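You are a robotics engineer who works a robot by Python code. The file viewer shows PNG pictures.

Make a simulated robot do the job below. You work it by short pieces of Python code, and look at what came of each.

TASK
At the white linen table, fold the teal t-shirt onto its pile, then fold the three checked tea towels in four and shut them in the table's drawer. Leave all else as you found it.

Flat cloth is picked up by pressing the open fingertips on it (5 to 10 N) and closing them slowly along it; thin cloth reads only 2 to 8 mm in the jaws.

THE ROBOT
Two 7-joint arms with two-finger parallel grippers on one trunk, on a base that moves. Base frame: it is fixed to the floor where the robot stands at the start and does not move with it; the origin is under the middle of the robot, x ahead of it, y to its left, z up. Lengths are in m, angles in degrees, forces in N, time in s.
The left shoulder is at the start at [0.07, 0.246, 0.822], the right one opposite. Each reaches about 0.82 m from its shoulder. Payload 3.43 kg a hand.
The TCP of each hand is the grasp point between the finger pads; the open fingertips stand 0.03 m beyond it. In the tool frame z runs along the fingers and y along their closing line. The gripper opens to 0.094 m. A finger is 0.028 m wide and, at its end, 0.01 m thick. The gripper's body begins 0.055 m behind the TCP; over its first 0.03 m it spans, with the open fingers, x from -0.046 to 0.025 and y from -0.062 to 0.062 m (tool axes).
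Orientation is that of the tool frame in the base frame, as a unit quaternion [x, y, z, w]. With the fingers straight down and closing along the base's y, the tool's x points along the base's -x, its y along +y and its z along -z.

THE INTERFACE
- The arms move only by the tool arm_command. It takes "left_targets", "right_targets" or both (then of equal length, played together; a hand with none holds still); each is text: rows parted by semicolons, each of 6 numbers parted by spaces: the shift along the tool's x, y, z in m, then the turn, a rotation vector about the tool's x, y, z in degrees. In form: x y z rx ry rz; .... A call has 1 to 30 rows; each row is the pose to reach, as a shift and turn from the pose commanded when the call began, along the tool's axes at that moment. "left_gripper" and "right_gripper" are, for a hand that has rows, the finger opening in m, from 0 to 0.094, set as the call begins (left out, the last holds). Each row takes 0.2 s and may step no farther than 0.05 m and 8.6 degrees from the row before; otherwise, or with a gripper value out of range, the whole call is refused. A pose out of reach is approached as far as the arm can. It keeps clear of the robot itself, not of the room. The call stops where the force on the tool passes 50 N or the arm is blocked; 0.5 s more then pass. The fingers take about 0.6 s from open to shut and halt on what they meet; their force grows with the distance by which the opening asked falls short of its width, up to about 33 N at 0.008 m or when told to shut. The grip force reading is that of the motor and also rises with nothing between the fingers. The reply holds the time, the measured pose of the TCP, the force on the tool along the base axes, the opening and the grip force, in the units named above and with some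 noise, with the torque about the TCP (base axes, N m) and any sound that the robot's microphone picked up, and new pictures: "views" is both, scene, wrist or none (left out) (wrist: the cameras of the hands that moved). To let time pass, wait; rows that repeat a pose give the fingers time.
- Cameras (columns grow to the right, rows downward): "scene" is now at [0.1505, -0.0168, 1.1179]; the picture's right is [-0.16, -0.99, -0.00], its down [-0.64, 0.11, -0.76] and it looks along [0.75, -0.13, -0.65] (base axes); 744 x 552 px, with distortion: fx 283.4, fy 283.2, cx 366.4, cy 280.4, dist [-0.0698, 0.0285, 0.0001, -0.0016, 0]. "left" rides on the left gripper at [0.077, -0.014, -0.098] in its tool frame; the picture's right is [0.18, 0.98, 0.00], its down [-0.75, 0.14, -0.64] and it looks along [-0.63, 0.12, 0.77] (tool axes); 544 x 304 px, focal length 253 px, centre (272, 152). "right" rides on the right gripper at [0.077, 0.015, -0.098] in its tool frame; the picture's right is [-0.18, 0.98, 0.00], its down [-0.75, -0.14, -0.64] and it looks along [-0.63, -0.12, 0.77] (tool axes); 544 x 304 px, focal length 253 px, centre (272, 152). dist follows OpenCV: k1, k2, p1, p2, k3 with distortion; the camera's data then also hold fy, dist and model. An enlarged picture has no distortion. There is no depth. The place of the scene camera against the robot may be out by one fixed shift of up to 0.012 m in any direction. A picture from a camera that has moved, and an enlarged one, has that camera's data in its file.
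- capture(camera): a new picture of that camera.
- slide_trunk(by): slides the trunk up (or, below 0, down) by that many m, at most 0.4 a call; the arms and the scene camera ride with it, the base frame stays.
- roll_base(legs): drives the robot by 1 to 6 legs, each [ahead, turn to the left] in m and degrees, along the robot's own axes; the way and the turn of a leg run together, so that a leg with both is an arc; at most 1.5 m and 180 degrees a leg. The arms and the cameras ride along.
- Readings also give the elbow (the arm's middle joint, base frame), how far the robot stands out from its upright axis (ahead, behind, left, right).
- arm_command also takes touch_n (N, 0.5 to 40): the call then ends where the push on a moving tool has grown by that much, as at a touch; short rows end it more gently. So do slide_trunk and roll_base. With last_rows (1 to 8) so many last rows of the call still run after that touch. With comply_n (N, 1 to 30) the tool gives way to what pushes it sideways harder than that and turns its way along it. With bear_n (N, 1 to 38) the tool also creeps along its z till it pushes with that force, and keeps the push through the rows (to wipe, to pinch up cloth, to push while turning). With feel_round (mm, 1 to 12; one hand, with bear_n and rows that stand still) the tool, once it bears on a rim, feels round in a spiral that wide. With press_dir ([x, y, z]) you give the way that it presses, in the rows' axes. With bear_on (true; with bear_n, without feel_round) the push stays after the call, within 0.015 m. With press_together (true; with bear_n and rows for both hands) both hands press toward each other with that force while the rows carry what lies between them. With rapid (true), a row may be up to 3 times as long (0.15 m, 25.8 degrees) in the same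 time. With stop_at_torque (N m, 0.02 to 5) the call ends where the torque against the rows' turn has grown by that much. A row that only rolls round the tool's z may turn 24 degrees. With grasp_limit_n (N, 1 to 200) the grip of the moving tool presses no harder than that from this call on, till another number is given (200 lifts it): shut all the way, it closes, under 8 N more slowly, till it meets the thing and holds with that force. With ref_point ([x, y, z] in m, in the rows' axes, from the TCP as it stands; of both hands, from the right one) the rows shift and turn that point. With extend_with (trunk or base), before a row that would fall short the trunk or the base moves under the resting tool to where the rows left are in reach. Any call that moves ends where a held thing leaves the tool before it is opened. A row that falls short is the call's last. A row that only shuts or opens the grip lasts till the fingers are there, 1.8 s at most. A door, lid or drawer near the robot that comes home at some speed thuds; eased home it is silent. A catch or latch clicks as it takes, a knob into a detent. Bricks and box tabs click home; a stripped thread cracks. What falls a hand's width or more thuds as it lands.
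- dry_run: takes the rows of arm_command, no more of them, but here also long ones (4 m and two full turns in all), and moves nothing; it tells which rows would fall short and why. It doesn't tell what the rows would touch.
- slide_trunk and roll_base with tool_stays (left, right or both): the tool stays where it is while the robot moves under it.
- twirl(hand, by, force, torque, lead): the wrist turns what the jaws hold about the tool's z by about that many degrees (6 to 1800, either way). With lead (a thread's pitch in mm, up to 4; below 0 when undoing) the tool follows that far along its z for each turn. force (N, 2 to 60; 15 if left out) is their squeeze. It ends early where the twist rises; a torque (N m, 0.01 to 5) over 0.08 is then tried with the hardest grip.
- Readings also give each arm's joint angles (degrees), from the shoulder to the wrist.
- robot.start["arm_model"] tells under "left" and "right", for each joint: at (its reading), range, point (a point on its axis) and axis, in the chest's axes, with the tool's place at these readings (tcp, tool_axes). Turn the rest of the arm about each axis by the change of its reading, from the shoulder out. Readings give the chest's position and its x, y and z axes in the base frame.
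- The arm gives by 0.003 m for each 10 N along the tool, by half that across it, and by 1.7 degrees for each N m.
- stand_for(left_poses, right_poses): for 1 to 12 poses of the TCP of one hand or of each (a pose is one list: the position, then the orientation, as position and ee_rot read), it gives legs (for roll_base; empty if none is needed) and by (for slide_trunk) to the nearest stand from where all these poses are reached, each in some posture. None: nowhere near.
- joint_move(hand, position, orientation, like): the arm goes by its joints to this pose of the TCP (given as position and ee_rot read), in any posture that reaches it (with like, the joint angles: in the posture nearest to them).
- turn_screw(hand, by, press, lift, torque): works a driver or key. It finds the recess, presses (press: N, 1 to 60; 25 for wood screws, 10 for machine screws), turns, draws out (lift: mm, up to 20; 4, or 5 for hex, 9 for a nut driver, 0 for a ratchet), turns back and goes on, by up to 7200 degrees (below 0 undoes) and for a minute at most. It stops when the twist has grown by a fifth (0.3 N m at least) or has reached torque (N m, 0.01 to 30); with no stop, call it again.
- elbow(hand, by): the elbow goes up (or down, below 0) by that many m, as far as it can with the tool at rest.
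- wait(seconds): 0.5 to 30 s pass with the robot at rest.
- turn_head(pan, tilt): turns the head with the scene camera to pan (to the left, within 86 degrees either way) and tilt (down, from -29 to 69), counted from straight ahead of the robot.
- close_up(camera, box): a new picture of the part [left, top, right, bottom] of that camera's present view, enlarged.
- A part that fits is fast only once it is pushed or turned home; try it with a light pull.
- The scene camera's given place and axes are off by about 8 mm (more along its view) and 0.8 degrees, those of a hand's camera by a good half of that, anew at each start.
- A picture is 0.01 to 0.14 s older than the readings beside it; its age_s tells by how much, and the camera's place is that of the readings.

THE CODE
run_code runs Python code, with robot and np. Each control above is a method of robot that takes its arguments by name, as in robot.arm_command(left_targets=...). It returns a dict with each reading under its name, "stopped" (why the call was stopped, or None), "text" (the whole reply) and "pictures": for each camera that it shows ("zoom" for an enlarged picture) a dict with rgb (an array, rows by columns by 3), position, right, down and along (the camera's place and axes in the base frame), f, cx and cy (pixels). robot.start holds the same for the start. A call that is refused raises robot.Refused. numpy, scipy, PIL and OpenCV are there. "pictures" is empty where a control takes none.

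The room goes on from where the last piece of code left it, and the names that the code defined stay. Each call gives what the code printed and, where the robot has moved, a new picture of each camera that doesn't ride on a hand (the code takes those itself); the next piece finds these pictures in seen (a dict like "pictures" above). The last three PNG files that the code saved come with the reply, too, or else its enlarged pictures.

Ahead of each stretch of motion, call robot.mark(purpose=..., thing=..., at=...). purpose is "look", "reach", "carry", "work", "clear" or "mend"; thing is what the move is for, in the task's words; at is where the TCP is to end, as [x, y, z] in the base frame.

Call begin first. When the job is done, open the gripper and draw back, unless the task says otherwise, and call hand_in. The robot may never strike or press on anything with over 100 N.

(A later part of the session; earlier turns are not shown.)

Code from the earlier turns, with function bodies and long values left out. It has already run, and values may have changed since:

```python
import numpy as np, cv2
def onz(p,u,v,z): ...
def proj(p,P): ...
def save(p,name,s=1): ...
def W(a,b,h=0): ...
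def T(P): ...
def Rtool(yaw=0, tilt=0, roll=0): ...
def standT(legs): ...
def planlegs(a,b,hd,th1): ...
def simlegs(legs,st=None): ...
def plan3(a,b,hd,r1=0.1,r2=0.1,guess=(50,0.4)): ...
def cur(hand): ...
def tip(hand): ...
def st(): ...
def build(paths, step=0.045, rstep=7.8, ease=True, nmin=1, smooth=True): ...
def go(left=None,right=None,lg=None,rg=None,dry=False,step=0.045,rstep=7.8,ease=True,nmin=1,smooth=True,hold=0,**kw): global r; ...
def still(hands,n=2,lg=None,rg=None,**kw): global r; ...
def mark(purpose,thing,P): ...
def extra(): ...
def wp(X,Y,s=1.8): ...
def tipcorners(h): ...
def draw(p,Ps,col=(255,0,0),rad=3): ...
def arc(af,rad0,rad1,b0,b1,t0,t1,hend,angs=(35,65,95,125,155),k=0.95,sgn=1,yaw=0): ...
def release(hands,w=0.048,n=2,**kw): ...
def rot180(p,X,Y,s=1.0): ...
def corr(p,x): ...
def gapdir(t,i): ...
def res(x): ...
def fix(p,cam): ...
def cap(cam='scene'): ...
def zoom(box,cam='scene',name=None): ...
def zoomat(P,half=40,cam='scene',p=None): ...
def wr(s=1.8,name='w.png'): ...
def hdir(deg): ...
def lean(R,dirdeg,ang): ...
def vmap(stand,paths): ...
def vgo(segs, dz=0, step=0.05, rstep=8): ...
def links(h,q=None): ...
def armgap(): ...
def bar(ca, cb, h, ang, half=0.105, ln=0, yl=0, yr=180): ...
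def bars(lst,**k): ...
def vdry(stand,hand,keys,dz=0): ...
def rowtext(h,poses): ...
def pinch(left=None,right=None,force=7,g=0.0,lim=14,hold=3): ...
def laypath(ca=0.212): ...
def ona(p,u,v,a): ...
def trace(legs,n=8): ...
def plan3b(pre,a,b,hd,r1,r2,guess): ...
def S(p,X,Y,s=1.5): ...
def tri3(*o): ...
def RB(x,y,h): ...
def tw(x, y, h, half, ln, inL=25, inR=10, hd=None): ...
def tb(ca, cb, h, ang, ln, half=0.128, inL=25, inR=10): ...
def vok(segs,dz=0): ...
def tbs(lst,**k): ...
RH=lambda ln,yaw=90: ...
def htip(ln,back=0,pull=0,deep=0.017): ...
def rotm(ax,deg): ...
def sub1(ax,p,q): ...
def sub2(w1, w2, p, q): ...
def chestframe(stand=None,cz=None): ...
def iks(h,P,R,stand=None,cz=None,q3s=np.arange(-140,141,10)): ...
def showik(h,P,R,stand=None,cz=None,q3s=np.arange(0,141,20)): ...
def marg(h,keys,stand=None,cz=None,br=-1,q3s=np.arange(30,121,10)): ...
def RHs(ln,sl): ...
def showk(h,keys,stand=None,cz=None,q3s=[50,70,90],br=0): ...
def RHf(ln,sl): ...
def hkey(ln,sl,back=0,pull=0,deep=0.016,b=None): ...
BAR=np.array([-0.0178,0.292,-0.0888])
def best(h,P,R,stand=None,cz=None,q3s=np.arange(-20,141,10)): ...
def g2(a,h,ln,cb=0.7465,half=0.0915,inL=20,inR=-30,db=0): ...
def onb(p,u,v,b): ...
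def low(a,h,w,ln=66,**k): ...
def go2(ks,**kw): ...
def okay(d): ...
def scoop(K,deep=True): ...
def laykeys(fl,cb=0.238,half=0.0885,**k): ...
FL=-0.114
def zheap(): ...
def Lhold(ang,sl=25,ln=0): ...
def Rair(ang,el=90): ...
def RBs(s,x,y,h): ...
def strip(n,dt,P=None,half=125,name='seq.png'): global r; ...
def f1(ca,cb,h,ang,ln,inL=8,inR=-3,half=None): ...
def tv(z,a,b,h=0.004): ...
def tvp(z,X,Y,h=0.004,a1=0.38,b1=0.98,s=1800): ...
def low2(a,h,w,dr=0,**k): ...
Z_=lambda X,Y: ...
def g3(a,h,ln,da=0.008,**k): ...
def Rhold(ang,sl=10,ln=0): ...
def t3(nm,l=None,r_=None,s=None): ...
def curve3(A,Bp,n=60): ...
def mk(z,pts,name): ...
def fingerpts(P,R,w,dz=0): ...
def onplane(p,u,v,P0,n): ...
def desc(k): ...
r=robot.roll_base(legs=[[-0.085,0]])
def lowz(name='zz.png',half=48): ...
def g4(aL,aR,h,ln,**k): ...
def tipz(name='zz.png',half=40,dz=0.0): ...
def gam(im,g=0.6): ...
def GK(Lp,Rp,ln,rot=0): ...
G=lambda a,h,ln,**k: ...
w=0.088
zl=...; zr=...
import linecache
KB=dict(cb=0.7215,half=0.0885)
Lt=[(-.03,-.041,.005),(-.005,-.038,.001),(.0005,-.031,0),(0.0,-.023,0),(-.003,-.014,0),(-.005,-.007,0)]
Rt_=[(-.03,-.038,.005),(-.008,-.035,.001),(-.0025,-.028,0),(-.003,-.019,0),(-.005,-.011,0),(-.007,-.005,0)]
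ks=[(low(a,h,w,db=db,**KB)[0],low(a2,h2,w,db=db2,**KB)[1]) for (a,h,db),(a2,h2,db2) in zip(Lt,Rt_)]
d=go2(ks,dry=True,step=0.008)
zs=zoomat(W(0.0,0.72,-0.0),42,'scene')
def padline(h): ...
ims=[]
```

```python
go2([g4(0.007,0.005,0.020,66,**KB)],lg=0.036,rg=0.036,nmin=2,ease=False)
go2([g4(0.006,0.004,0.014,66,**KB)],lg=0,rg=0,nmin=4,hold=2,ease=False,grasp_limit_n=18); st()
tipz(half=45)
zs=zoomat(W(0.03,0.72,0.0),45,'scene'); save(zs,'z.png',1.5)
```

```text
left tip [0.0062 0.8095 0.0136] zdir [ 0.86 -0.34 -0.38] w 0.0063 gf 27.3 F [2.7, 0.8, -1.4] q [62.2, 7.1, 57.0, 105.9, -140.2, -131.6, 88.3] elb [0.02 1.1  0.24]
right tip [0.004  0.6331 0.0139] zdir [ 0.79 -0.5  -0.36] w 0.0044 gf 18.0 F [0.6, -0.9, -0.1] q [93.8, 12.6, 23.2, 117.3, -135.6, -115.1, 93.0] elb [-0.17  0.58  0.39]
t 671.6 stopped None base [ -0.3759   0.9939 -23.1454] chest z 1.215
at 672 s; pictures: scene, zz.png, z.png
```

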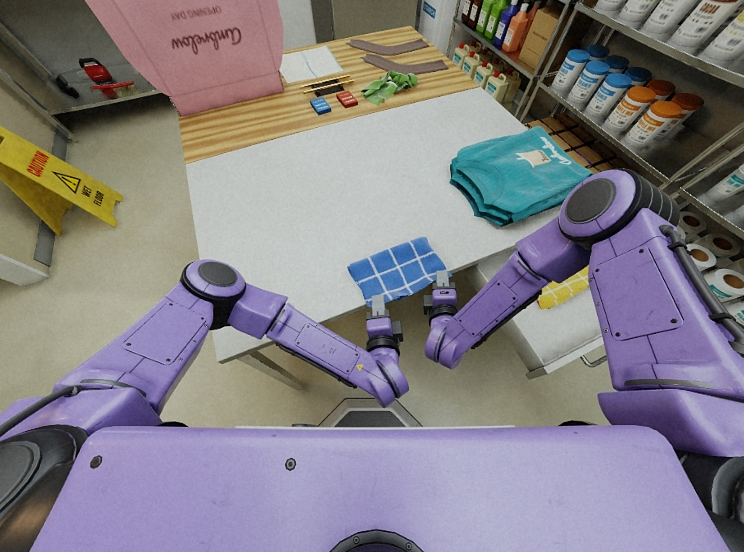

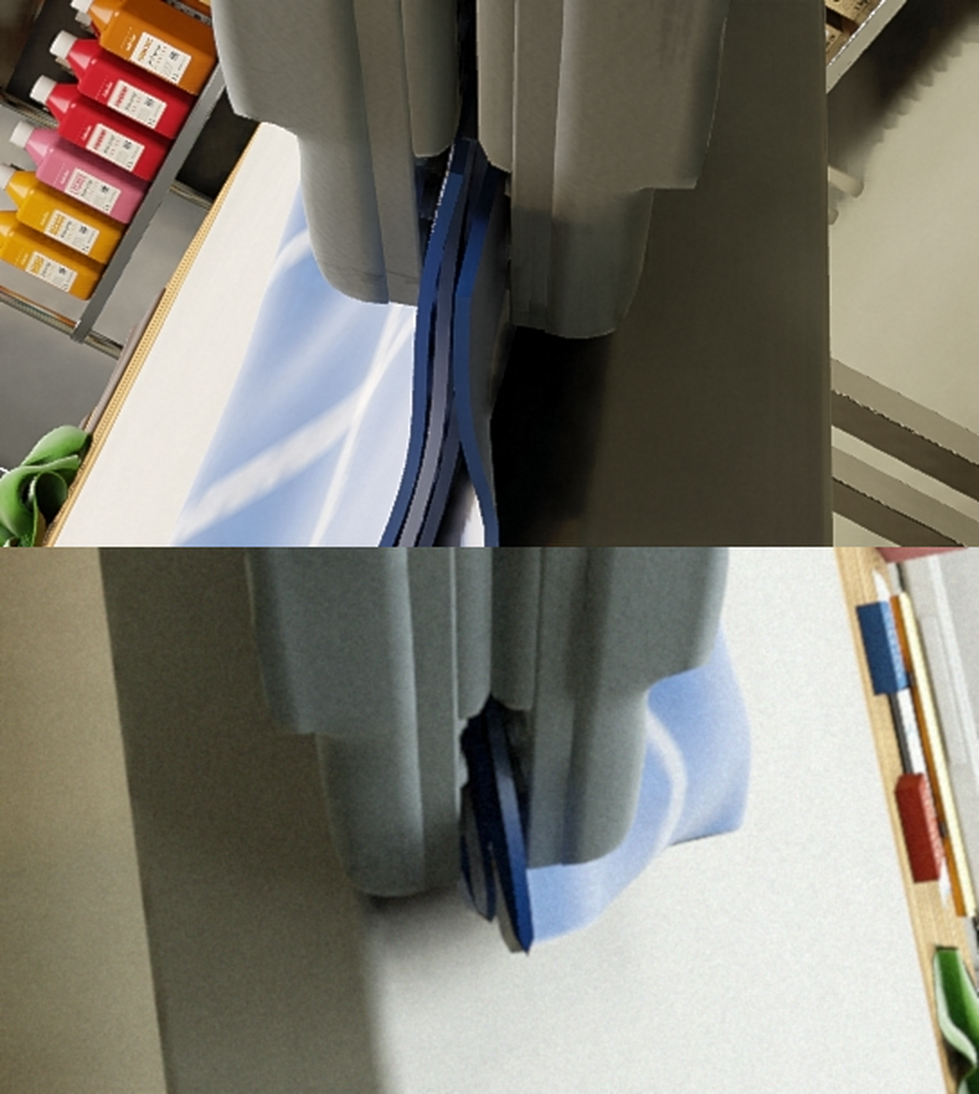

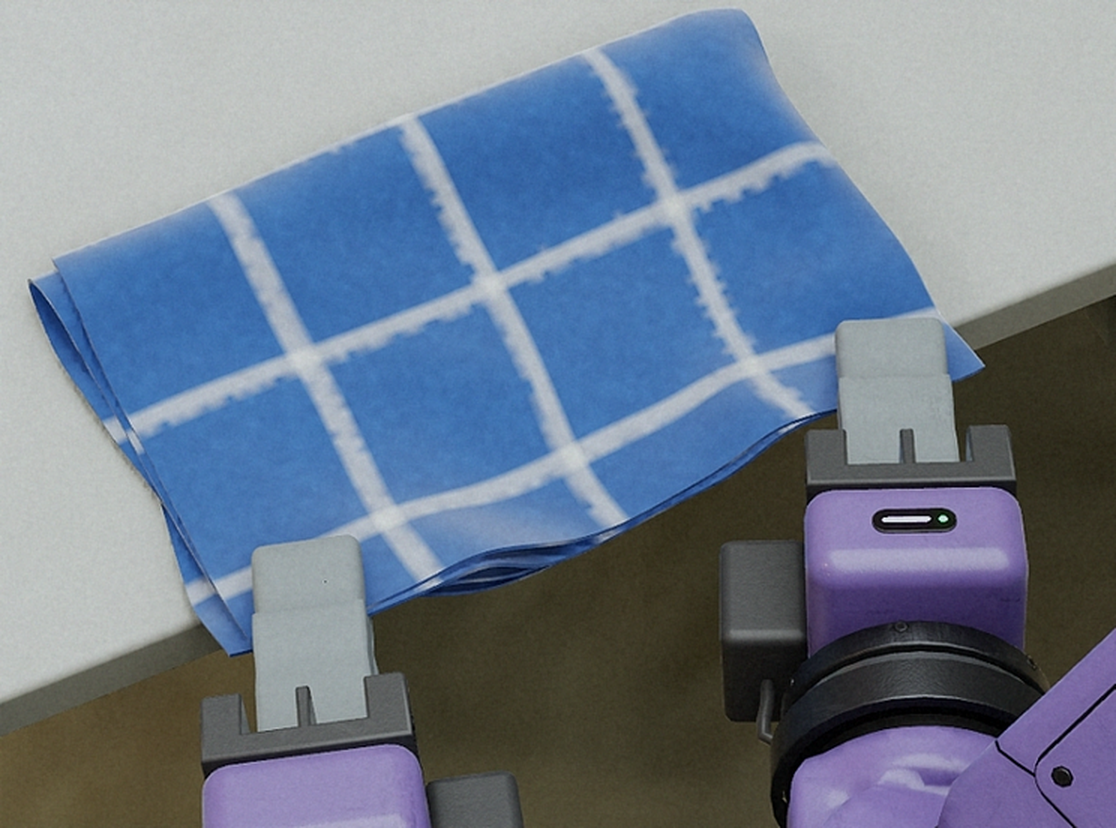

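```python
P,R=cur('right')
z=zoomat(tip('right')+0.016*R[:,0]-0.006*R[:,2],24,'right'); save(gam(z['rgb'][::-1,::-1],0.5),'zr.png',2)
print('top half corner',end=' '); tri3(rot180(zr,528,952-547.2,1.8),S(zs,984,366))
for b in (0.612,0.616,0.62): print(onb(*rot180(zr,492,920-547.2,1.8),b))
print(T(tip('right')))
```

```text
top half corner [-0.0124  0.6142  0.0217] [0.0008 0.0008]
[ 0.0617  0.612  -0.0067]
[0.0113 0.616  0.0105]
[-0.0392  0.62    0.0278]
[0.004  0.6331 0.0139]
at 672 s; pictures: zr.png
```

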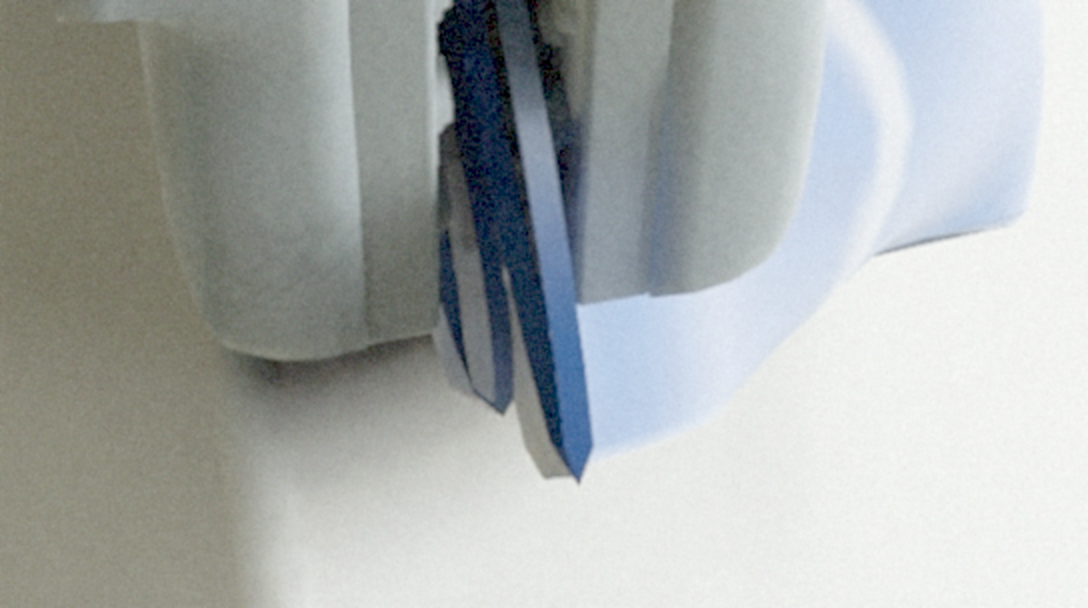

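```python
lift=[g2(0.002,0.038,58,**KB),g2(0.016,0.115,35,**KB),g2(0.016,0.24,10,db=0.015,**KB)]
d=go2(lift,dry=True)
if okay(d):
    mark('carry','blue tea towel',W(0.01,0.75,0.27))
    go2(lift,step=0.035); st(); wr()
    z=zoomat(W(0.015,0.735,0.17),60); save(z,'z2.png',1.3)
```

```text
9 rows: every row is in reach
left tip [0.0155 0.8268 0.2403] zdir [ 0.16 -0.35 -0.92] w 0.0048 gf 16.2 F [0.9, 0.5, -0.6] q [89.8, 34.8, 99.3, 125.5, -72.0, -99.5, 53.1] elb [0.08 1.22 0.4 ]
right tip [0.0153 0.6483 0.2398] zdir [ 0.15 -0.5  -0.85] w 0.0044 gf 17.8 F [-0.1, 0.3, -0.8] q [144.4, 17.0, 41.9, 116.7, -53.5, -81.6, -10.4] elb [-0.27  0.61  0.61]
t 674.5 stopped None base [ -0.3759   0.9939 -23.1454] chest z 1.2166
at 676 s; pictures: scene, w.png, z2.png
```

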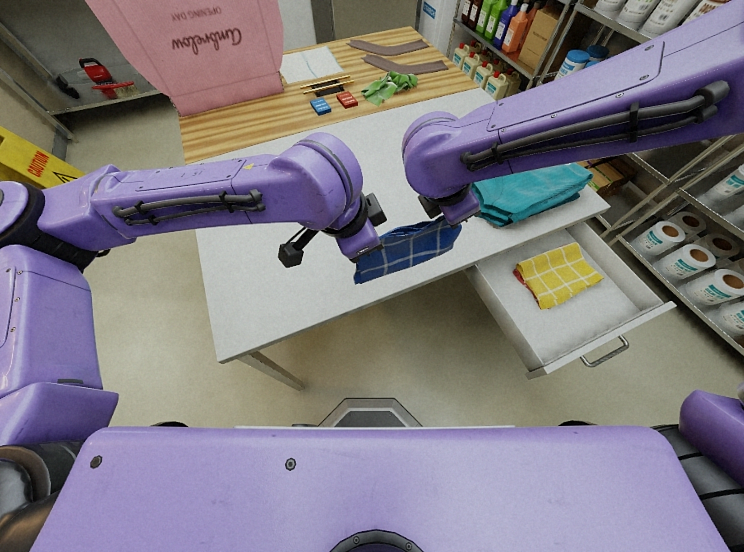

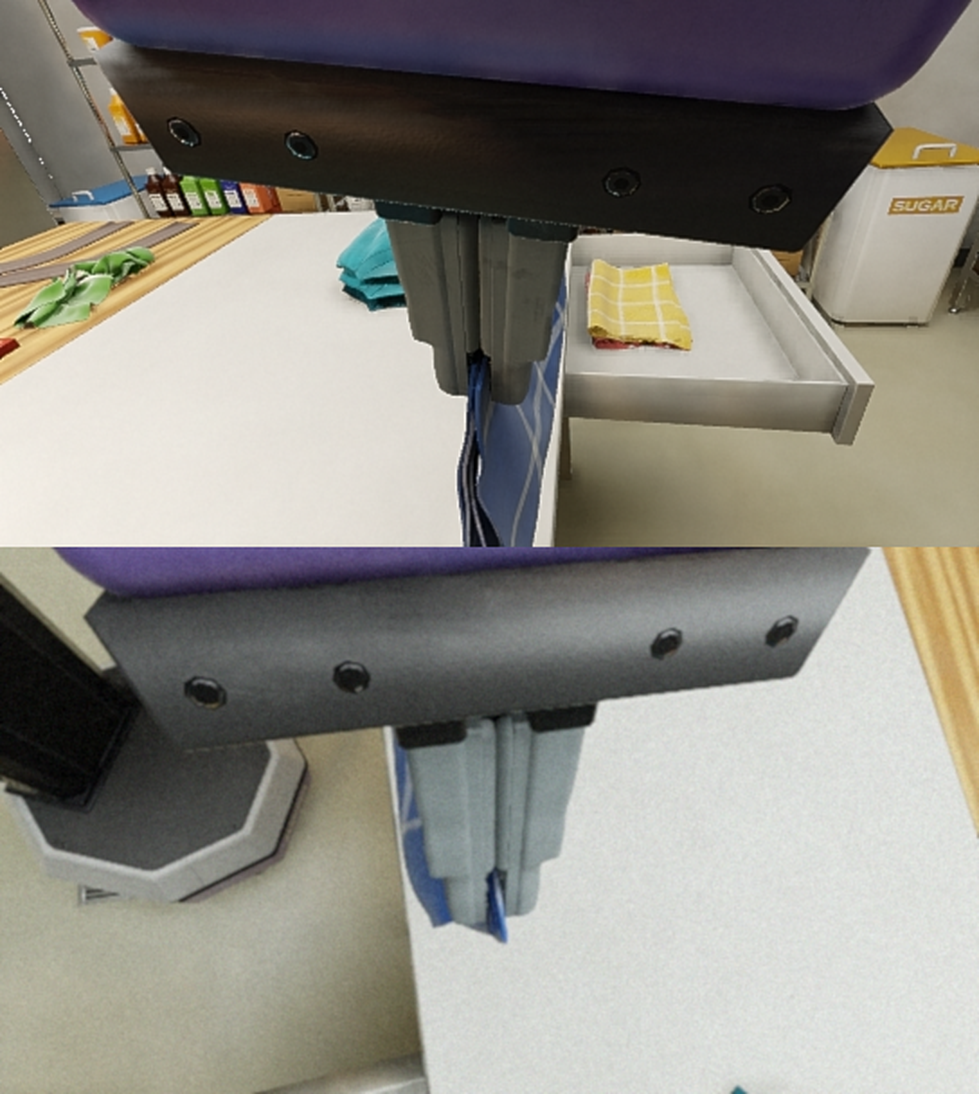

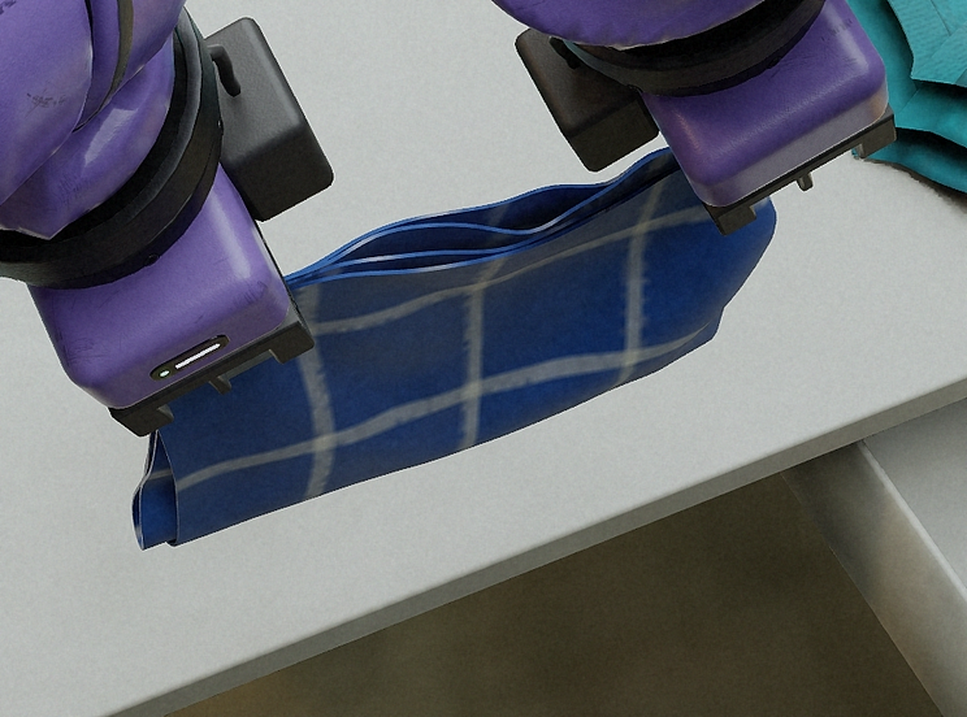

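```python
print(simlegs([[0.298,-54.4]]))
mark('carry','blue tea towel',W(-0.175,0.31,0.27))
r=robot.roll_base(legs=[[0.298,-54.4]]); st()
zs=zoomat(W(-0.09,0.24,-0.09),50,'scene'); save(zs,'z.png',1.3); wr()
```

```text
[ -0.1928   0.773  -77.5454]
left tip [-0.1007  0.3594  0.2391] zdir [-0.18 -0.34 -0.92] w 0.0048 gf 15.9 F [1.0, -0.4, -0.1] q [89.0, 34.6, 99.3, 123.3, -72.2, -98.9, 51.1] elb [0.26 0.54 0.4 ]
right tip [-0.2454  0.255   0.2391] zdir [-0.32 -0.42 -0.85] w 0.0044 gf 17.6 F [0.1, 0.2, -0.4] q [142.7, 16.2, 41.6, 114.0, -53.4, -81.7, -11.5] elb [-0.44  0.45  0.61]
t 679.9 stopped None base [ -0.1914   0.7751 -77.3454] chest z 1.2146
at 682 s; pictures: scene, z.png, w.png
```

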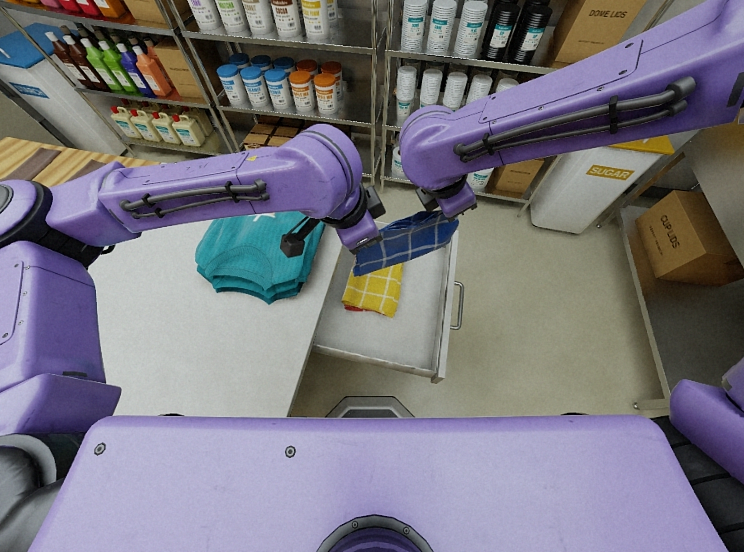

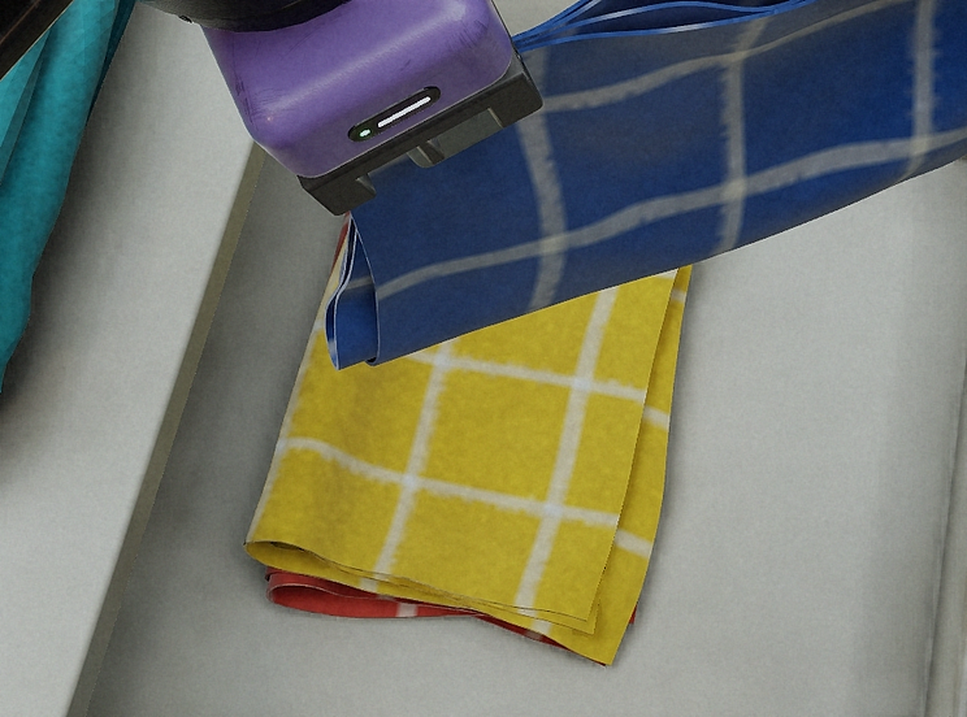

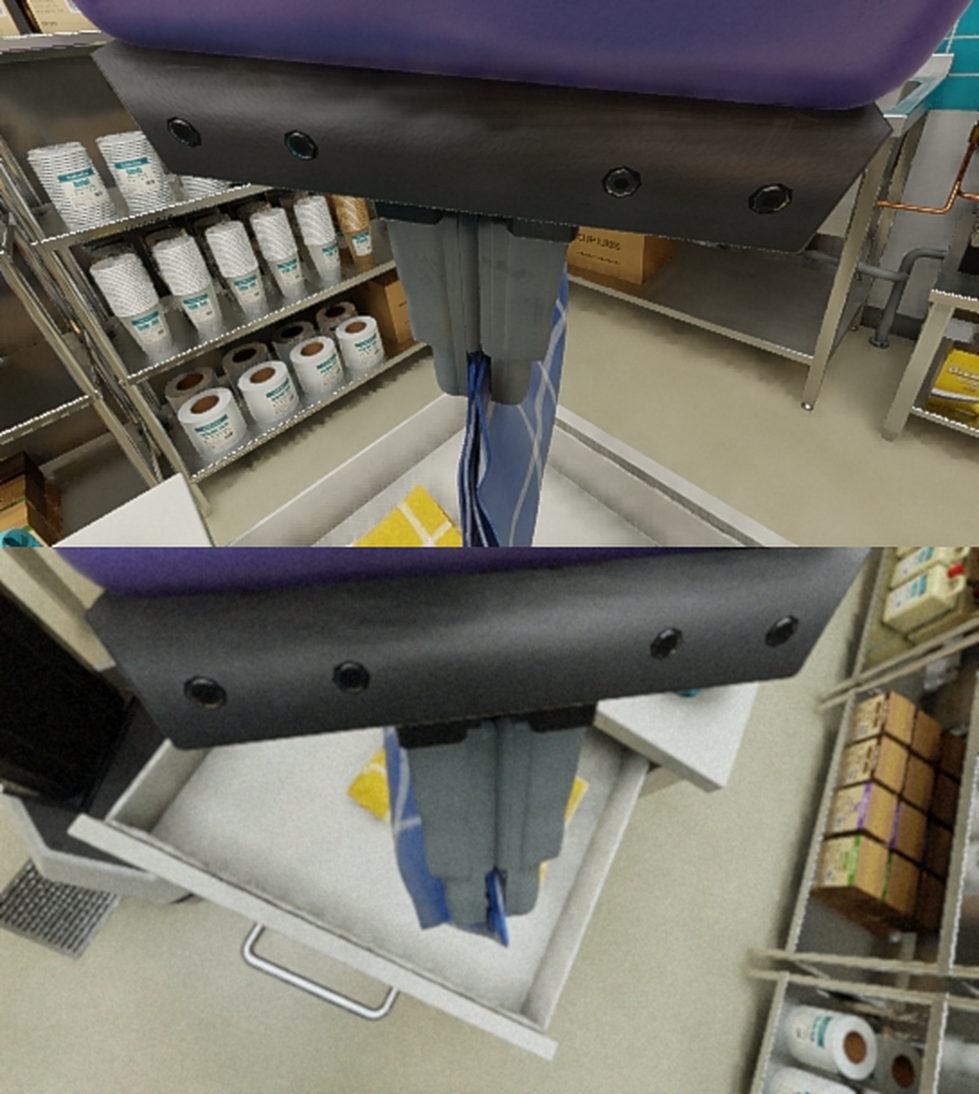

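```python
K=dict(cb=0.241,half=0.0885); zs0=zs
ks=[tb(-0.115,0.27,0.19,63,10,half=.0885,inL=20,inR=-30),g2(-0.062,0.125,13,**K),g2(-0.030,FL+0.175,18,**K)]
d=go2(ks,dry=True)
if okay(d):
    mark('carry','blue tea towel',W(-0.04,0.25,FL+0.2))
    go2(ks); st(); wr()
```

```text
10 rows: every row is in reach
left tip [-0.0297  0.3284  0.0621] zdir [ 0.29 -0.34 -0.89] w 0.0048 gf 15.7 F [0.4, -1.1, -1.3] q [84.5, 23.5, 73.0, 109.5, -92.6, -104.3, 109.5] elb [0.21 0.51 0.36]
right tip [-0.0296  0.1506  0.0618] zdir [ 0.27 -0.5  -0.82] w 0.0044 gf 17.9 F [-0.1, 0.1, -0.3] q [98.7, 4.3, 50.9, 74.7, -97.7, -44.1, -61.8] elb [-0.35  0.37  0.42]
t 684.9 stopped None base [ -0.1914   0.7752 -77.3454] chest z 1.2137
at 686 s; pictures: scene, w.png
```

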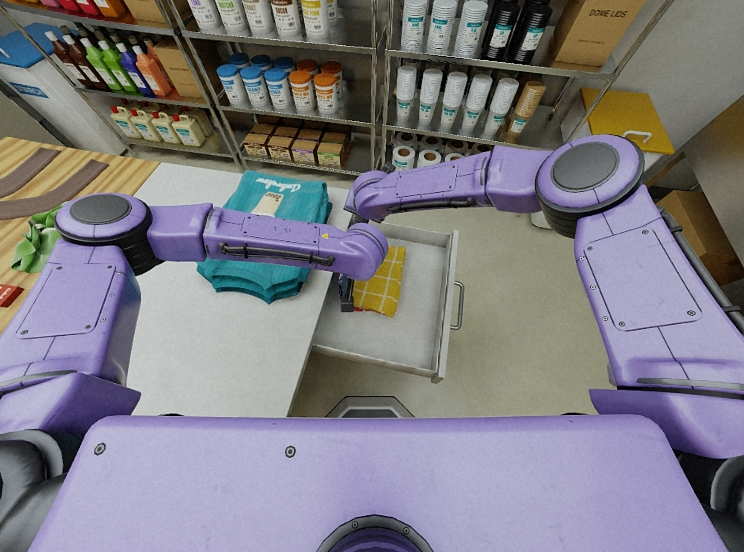

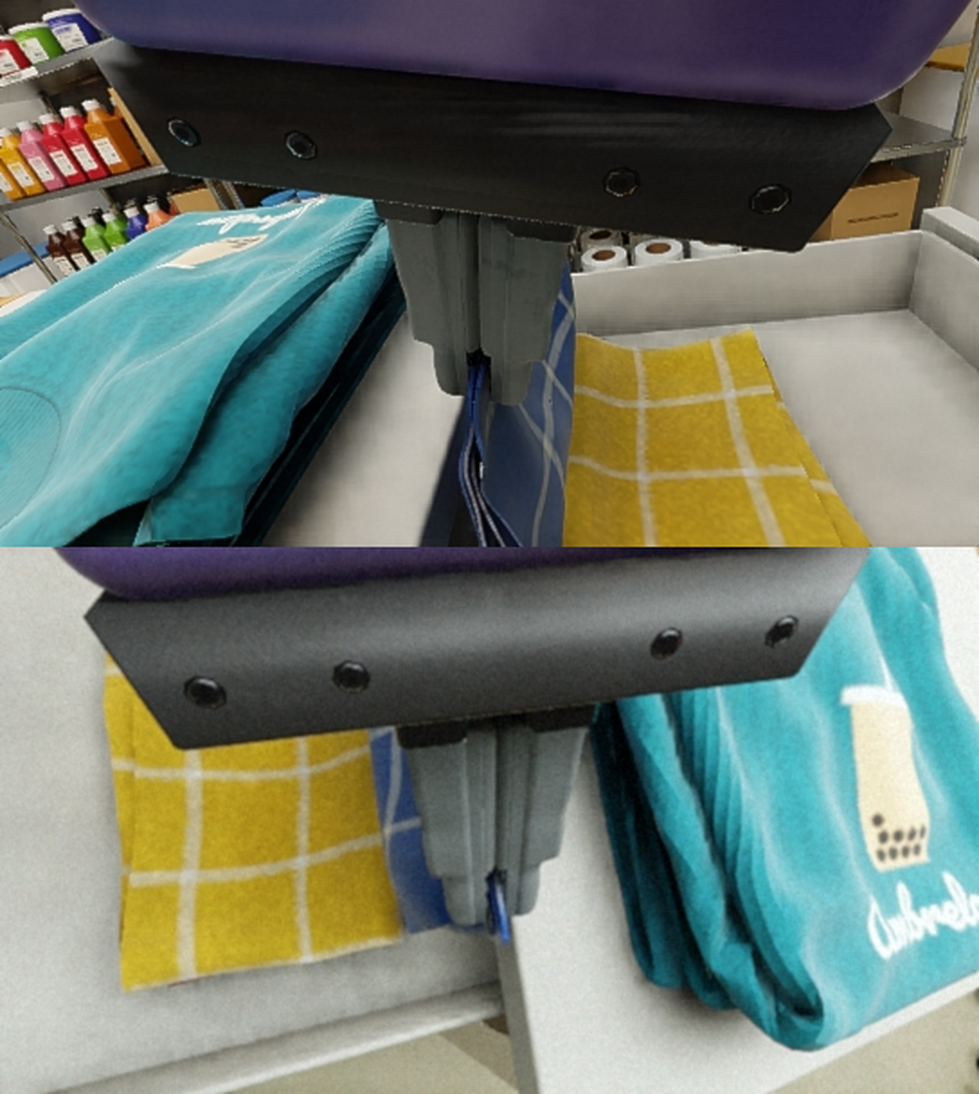

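```python
for l,r_ in [((752,330),(126,990)),((716,338),(187,978)),((640,350),(306,960)),((730,396),(187,877)),((642,403),(302,867)),((753,473),(192,773)),((643,475),(304,773)),((580,334),(400,938))]:
    tri3(wp(*l),wp(*r_))
for u,v in [(246,543),(610,665),(597,625),(268,600)]: print(T(onz(*S(zs0,u,v,1.3),0.82-0.095)))
```

```text
[-0.1666  0.1297 -0.0881] [0.0005 0.0005]
[-0.1416  0.1296 -0.0927] [0.0003 0.0003]
[-0.0839  0.1267 -0.1005] [0.0007 0.0007]
[-0.139   0.1836 -0.101 ] [0.0014 0.0014]
[-0.0799  0.1824 -0.1044] [0.0005 0.0005]
[-0.1345  0.2447 -0.1015] [0.0009 0.0009]
[-0.0734  0.2432 -0.1039] [0.0006 0.0006]
[-0.0356  0.1307 -0.0747] [0.0037 0.0037]
[-0.0133  0.34   -0.095 ]
[-0.1652  0.3599 -0.095 ]
[-0.1573  0.3446 -0.095 ]
[-0.0282  0.362  -0.095 ]
at 686 s; pictures: none, as the robot has not moved
```

```python
ks=[g2(-0.037,FL+0.131,22,**K),g2(-0.089,FL+0.083,30,**K),g2(-0.139,FL+0.040,37,**K)]
d=go2(ks,dry=True)
if okay(d):
    mark('carry','blue tea towel',W(-0.155,0.25,FL+0.063))
    go2(ks,step=0.028); st(); wr()
```

```text
6 rows: every row is in reach
left tip [-0.1393  0.3289 -0.0747] zdir [ 0.57 -0.34 -0.75] w 0.0048 gf 15.9 F [0.5, -1.5, -1.7] q [63.0, -17.3, 61.2, 59.5, -95.9, -112.6, 112.2] elb [0.01 0.51 0.26]
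right tip [-0.1387  0.1526 -0.0739] zdir [ 0.52 -0.5  -0.69] w 0.0044 gf 17.7 F [-0.8, -1.2, 0.1] q [69.3, 29.8, 64.7, 76.6, -160.4, -20.4, -40.8] elb [-0.48  0.39  0.29]
t 688.1 stopped None base [ -0.1914   0.7752 -77.3454] chest z 1.2144
at 688 s; pictures: scene, w.png
```

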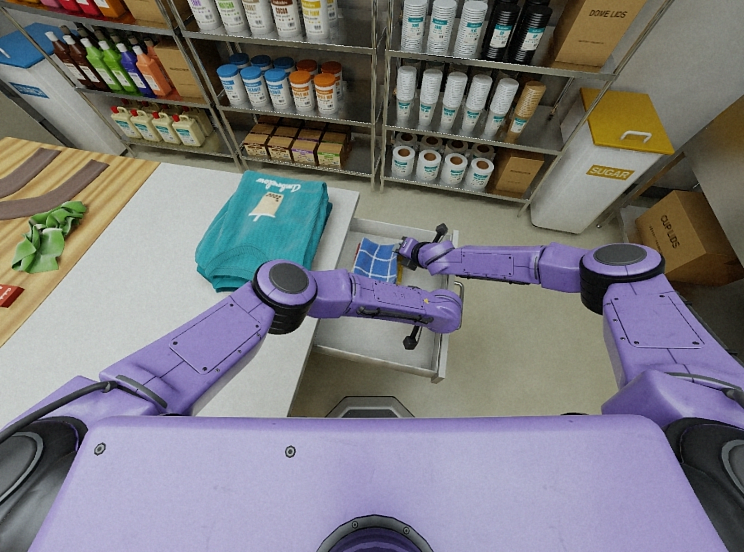

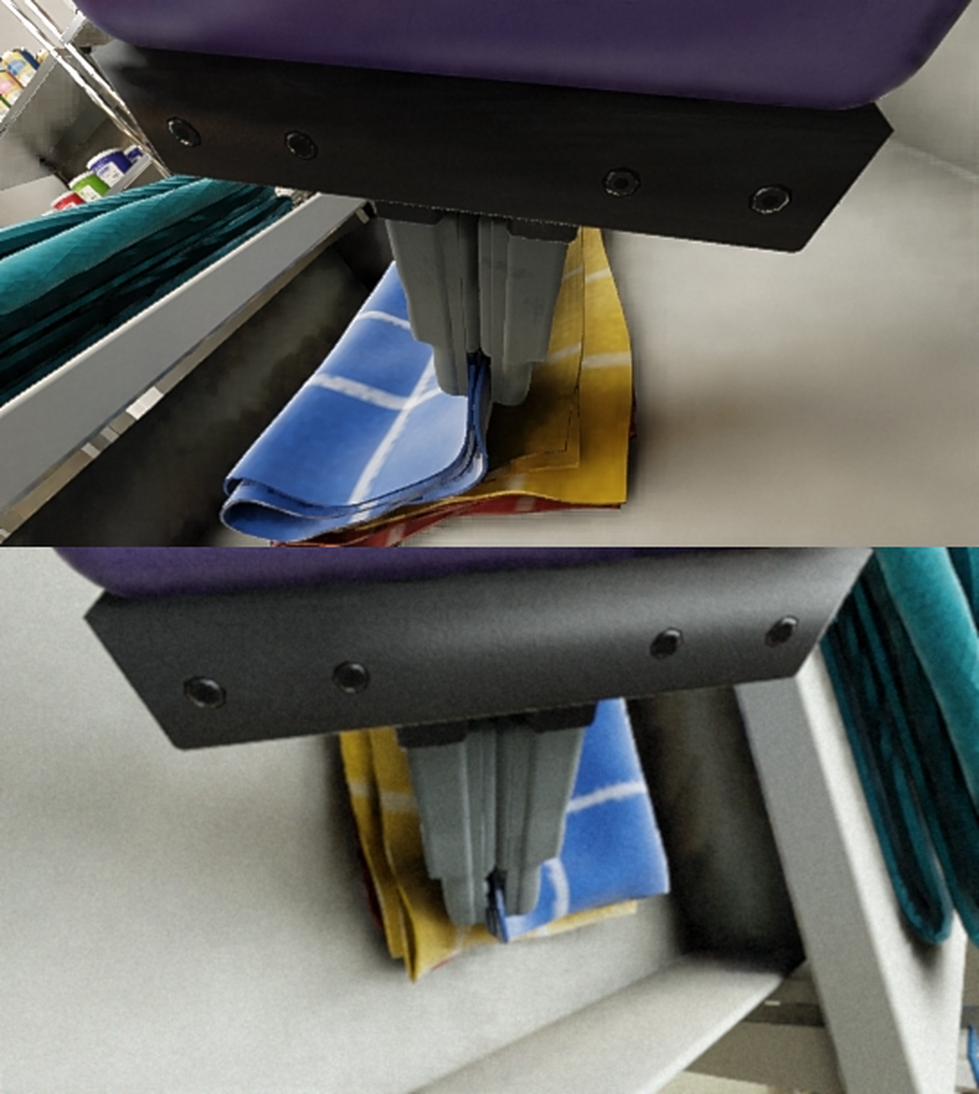

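```python
print(BAR)
def hk(ln,sl,pull,back=0,deep=0.013,b=0.292):
    R=lean(lean(Rtool(90),90,sl),0,ln); return (W(BAR[0]-pull,b,BAR[2])+(deep-back)*R[:,2],R)
for ln,sl in ((45,-30),(45,-15),(45,0),(50,-15),(55,-15),(55,0),(45,10)):
    print(ln,sl)
    for pull in (0.33,0.22,0.11,0):
        P,R=hk(ln,sl,pull); print('   ',pull,' | '.join(str([int(v) for v in q]) for q,mg,el in iks('right',P-0.03*R[:,2],R,None,1.214,[40,70]) if q[0]>0 and mg>3))
```

```text
[-0.0178  0.292  -0.0888]
45 -30
    0.33 [75, 69, 40, 106, 107, -26, 38] | [75, 69, 40, 106, -85, 26, -155] | [50, 74, 70, 106, 101, -17, 31] | [50, 74, 70, 106, -86, 17, -156]
    0.22 [76, 50, 40, 107, 144, -37, 20] | [52, 60, 70, 107, 149, -26, -6] | [52, 60, 70, 107, -44, 26, 160]
    0.11 [55, 41, 70, 102, -29, 37, 146]
    0 [56, 21, 70, 89, -20, 43, 142]
45 -15
    0.33 [81, 68, 40, 100, 34, -16, 109] | [81, 68, 40, 100, -153, 16, -79] | [57, 73, 70, 100, -8, -15, 143]
    0.22 [82, 51, 40, 102, 105, -12, 47] | [82, 51, 40, 102, -80, 12, -138] | [59, 60, 70, 102, -116, -3, -108] | [59, 60, 70, 102, 61, 3, 70]
    0.11 [82, 31, 40, 97, 145, -19, 26] | [82, 31, 40, 97, -44, 19, -163] | [60, 43, 70, 97, -159, -14, -52] | [60, 43, 70, 97, 13, 14, 120]
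    0 [82, 10, 40, 85, -27, 21, -164] | [62, 24, 70, 85, -154, -20, -45] | [62, 24, 70, 85, 14, 20, 123]
45 0
    0.33 [83, 61, 40, 88, 5, -35, 152] | [62, 67, 70, 88, 139, 39, -28]
    0.22 [84, 47, 40, 91, 12, -22, 149] | [63, 56, 70, 91, 130, 27, -6]
    0.11 [84, 29, 40, 87, 31, -14, 139] | [84, 29, 40, 87, -155, 14, -47] | [64, 40, 70, 87, -53, -20, -150] | [64, 40, 70, 87, 116, 20, 18]
    0 [83, 10, 40, 75, 41, -12, 142] | [83, 10, 40, 75, -144, 12, -43] | [65, 22, 70, 75, -63, -19, -134] | [65, 22, 70, 75, 106, 19, 36]
50 -15
    0.33 [79, 67, 40, 96, 42, -25, 107] | [79, 67, 40, 96, -150, 26, -85] | [55, 72, 70, 96, 11, -22, 129]
    0.22 [79, 51, 40, 99, 86, -19, 70] | [79, 51, 40, 99, -103, 19, -119] | [57, 60, 70, 99, 25, -5, 111] | [57, 60, 70, 99, -157, 5, -71]
    0.11 [80, 32, 40, 95, 126, -22, 45] | [80, 32, 40, 95, -64, 22, -145] | [58, 44, 70, 95, -13, 8, 150]
    0 [80, 11, 40, 84, 146, -24, 41] | [80, 11, 40, 84, -45, 24, -150] | [60, 25, 70, 84, -1, 15, 141]
55 -15
    0.33 [76, 65, 40, 92, 48, -35, 107] | [76, 65, 40, 92, -149, 35, -90] | [53, 71, 70, 92, 22, -30, 123]
    0.22 [77, 51, 40, 96, 78, -26, 81] | [77, 51, 40, 96, -114, 26, -111] | [55, 60, 70, 96, 36, -14, 105] | [55, 60, 70, 96, -150, 14, -82]
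    0.11 [78, 32, 40, 93, 112, -27, 60] | [78, 32, 40, 93, -81, 27, -132] | [57, 44, 70, 93, 104, -7, 39] | [57, 44, 70, 93, -79, 7, -144]
    0 [78, 13, 40, 83, 133, -28, 55] | [78, 13, 40, 83, -61, 28, -138] | [58, 26, 70, 83, 153, -11, 0]
55 0
    0.33 [77, 58, 40, 80, 27, -49, 139] | [57, 65, 70, 80, 3, -49, 154] | [57, 65, 70, 80, 157, 49, -51]
    0.22 [79, 46, 40, 85, 36, -36, 131] | [59, 55, 70, 85, -3, -33, 157] | [59, 55, 70, 85, 159, 33, -39]
    0.11 [79, 30, 40, 82, 53, -27, 122] | [79, 30, 40, 82, -141, 27, -71] | [60, 41, 70, 82, -9, -22, 163] | [60, 41, 70, 82, 159, 22, -27]
    0 [78, 12, 40, 72, 65, -24, 121] | [78, 12, 40, 72, -127, 24, -70] | [61, 23, 70, 72, 156, 16, -14]
45 10
    0.33 [82, 54, 40, 78, 6, -51, 163] | [82, 54, 40, 78, 159, 51, -44] | [63, 61, 70, 78, 133, 56, -31]
    0.22 [83, 41, 40, 81, 9, -39, 164] | [65, 50, 70, 81, 131, 44, -15]
    0.11 [83, 25, 40, 76, 17, -32, 165] | [65, 35, 70, 76, -31, -37, -162] | [65, 35, 70, 76, 129, 37, -1]
    0 [65, 17, 70, 63, -32, -35, -155] | [65, 17, 70, 63, 129, 35, 6]
at 688 s; pictures: none, as the robot has not moved
```

```python
def pk(pull,gap=0,up=0,ln=25,b=0.292,ang=0):
    R=lean(Rtool(ang),0,ln); n=np.array([np.cos(np.radians(ln)),np.sin(np.radians(ln))]); z=np.array([n[1],-n[0]])
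    q=np.array([BAR[0]-pull,BAR[2]])-0.020*n+0.015*z
    return (W(q[0]-gap,b,q[1]+up),R)
Rw=[g2(-0.149,FL+0.044,37,**K)[1],g2(-0.174,FL+0.063,35,db=.012,**K)[1],g2(-0.184,FL+0.118,26,db=.022,**K)[1],
    (W(-0.25,0.215,0.04),lean(lean(Rtool(62),90,-18),0,20)),(W(-0.335,0.262,0.025),lean(lean(Rtool(30),90,-7),0,20)),pk(0.3305,0.03,0.06,23,0.285,8),pk(0.3305,0.010)]
Lw=[g2(-0.149,FL+0.044,37,**K)[0],g2(-0.174,FL+0.063,35,db=.012,**K)[0],g2(-0.184,FL+0.118,26,db=.022,**K)[0],
    (W(-0.14,0.39,0.08),Lhold(80,18,12)),(W(-0.07,0.43,0.14),Lhold(65,15,6)),(W(-0.01,0.46,0.18),Lhold(50,12,3)),(W(0.03,0.48,0.20),Lhold(40,10,0))]
push=[pk(p) for p in (0.3305,0.22,0.11,0.0)]
for P,R in Rw+push: print(np.round(T(P),3),' | '.join(str([int(v) for v in q]) for q,mg,el in iks('right',P-0.03*R[:,2],R,None,1.214,[50,70]) if q[0]>0 and q[5]<0))
d=go(left=Lw,right=Rw,dry=True,step=0.035); d2=go(left=Lw+[Lw[-1]]*3,right=Rw+push[1:],dry=True)
```

```text
[-0.149  0.153 -0.07 ] [81, 32, 50, 87, -173, -21, -17] | [68, 39, 70, 87, -155, -24, -49]
[-0.174  0.165 -0.051] [85, 38, 50, 95, -165, -24, -26] | [70, 45, 70, 95, -150, -28, -53]
[-0.184  0.175  0.004] [95, 40, 50, 105, -136, -37, -47] | [79, 47, 70, 105, -131, -45, -61]
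[-0.25   0.215  0.04 ] [105, 54, 50, 113, -98, -43, -57] | [88, 60, 70, 113, -98, -54, -59]
[-0.335  0.262  0.025] [104, 71, 50, 115, -76, -51, -52] | [87, 74, 70, 115, -78, -57, -51]
[-0.391  0.285 -0.05 ] [92, 73, 50, 104, -62, -46, -57] | [75, 76, 70, 104, -66, -51, -54]
[-0.37   0.292 -0.111] [82, 65, 50, 97, -59, -33, -58] | [67, 68, 70, 97, -66, -40, -53]
[-0.36   0.292 -0.111] [82, 64, 50, 97, -60, -33, -56] | [67, 67, 70, 97, -68, -40, -50]
[-0.25   0.292 -0.111] [83, 47, 50, 97, -74, -28, -32] | [68, 53, 70, 97, -81, -39, -28]
[-0.14   0.292 -0.111] [83, 28, 50, 89, -77, -26, -15] | [69, 35, 70, 89, -87, -40, -12]
[-0.03   0.292 -0.111] [82, 8, 50, 73, -67, -28, -13] | [69, 15, 70, 73, -84, -42, -7]
17 rows: every row is in reach
24 rows: every row is in reach
at 688 s; pictures: scene
```

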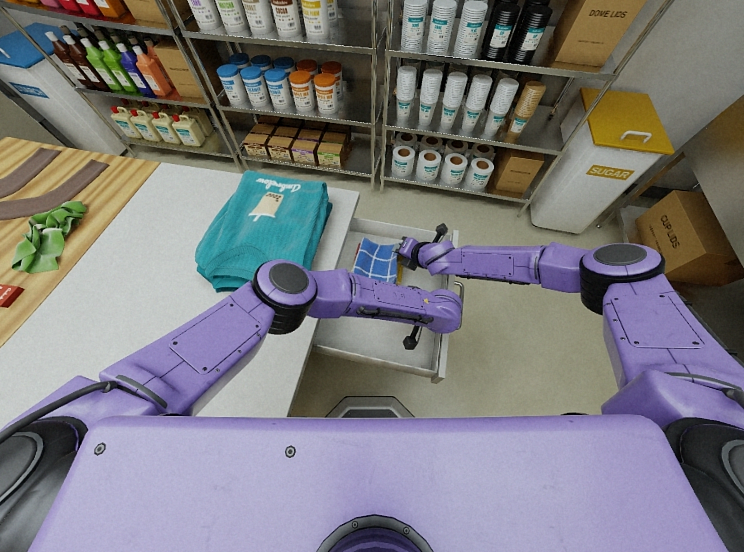

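```python
d=go(left=Lw[:4]+[Lw[5]],right=Rw[:5],dry=True,step=0.035)
if okay(d):
    mark('clear','blue tea towel',W(-0.345,0.265,0.053))
    release(['left','right'],0.02,2,grasp_limit_n=200)
    go(left=Lw[:4]+[Lw[5]],right=Rw[:5],step=0.035); st()
    zs=zoomat(W(-0.14,0.27,-0.09),75,'scene'); save(zs,'z.png',1.5); wr()
```

```text
13 rows: every row is in reach
left tip [-0.0103  0.4606  0.1794] zdir [-0.09 -0.19 -0.98] w 0.0197 gf 0.0 F [0.4, 0.0, -0.2] q [81.7, 56.1, 97.7, 142.3, -68.9, -103.5, 65.5] elb [0.32 0.63 0.37]
right tip [-0.3353  0.2613  0.025 ] zdir [ 0.34 -0.12 -0.93] w 0.0204 gf 0.1 F [-0.3, -0.9, -0.3] q [108.3, 63.9, 40.2, 112.2, -77.6, -41.4, -54.5] elb [-0.63  0.46  0.42]
t 692.4 stopped None base [ -0.1914   0.7752 -77.3454] chest z 1.2146
at 692 s; pictures: scene, z.png, w.png
```

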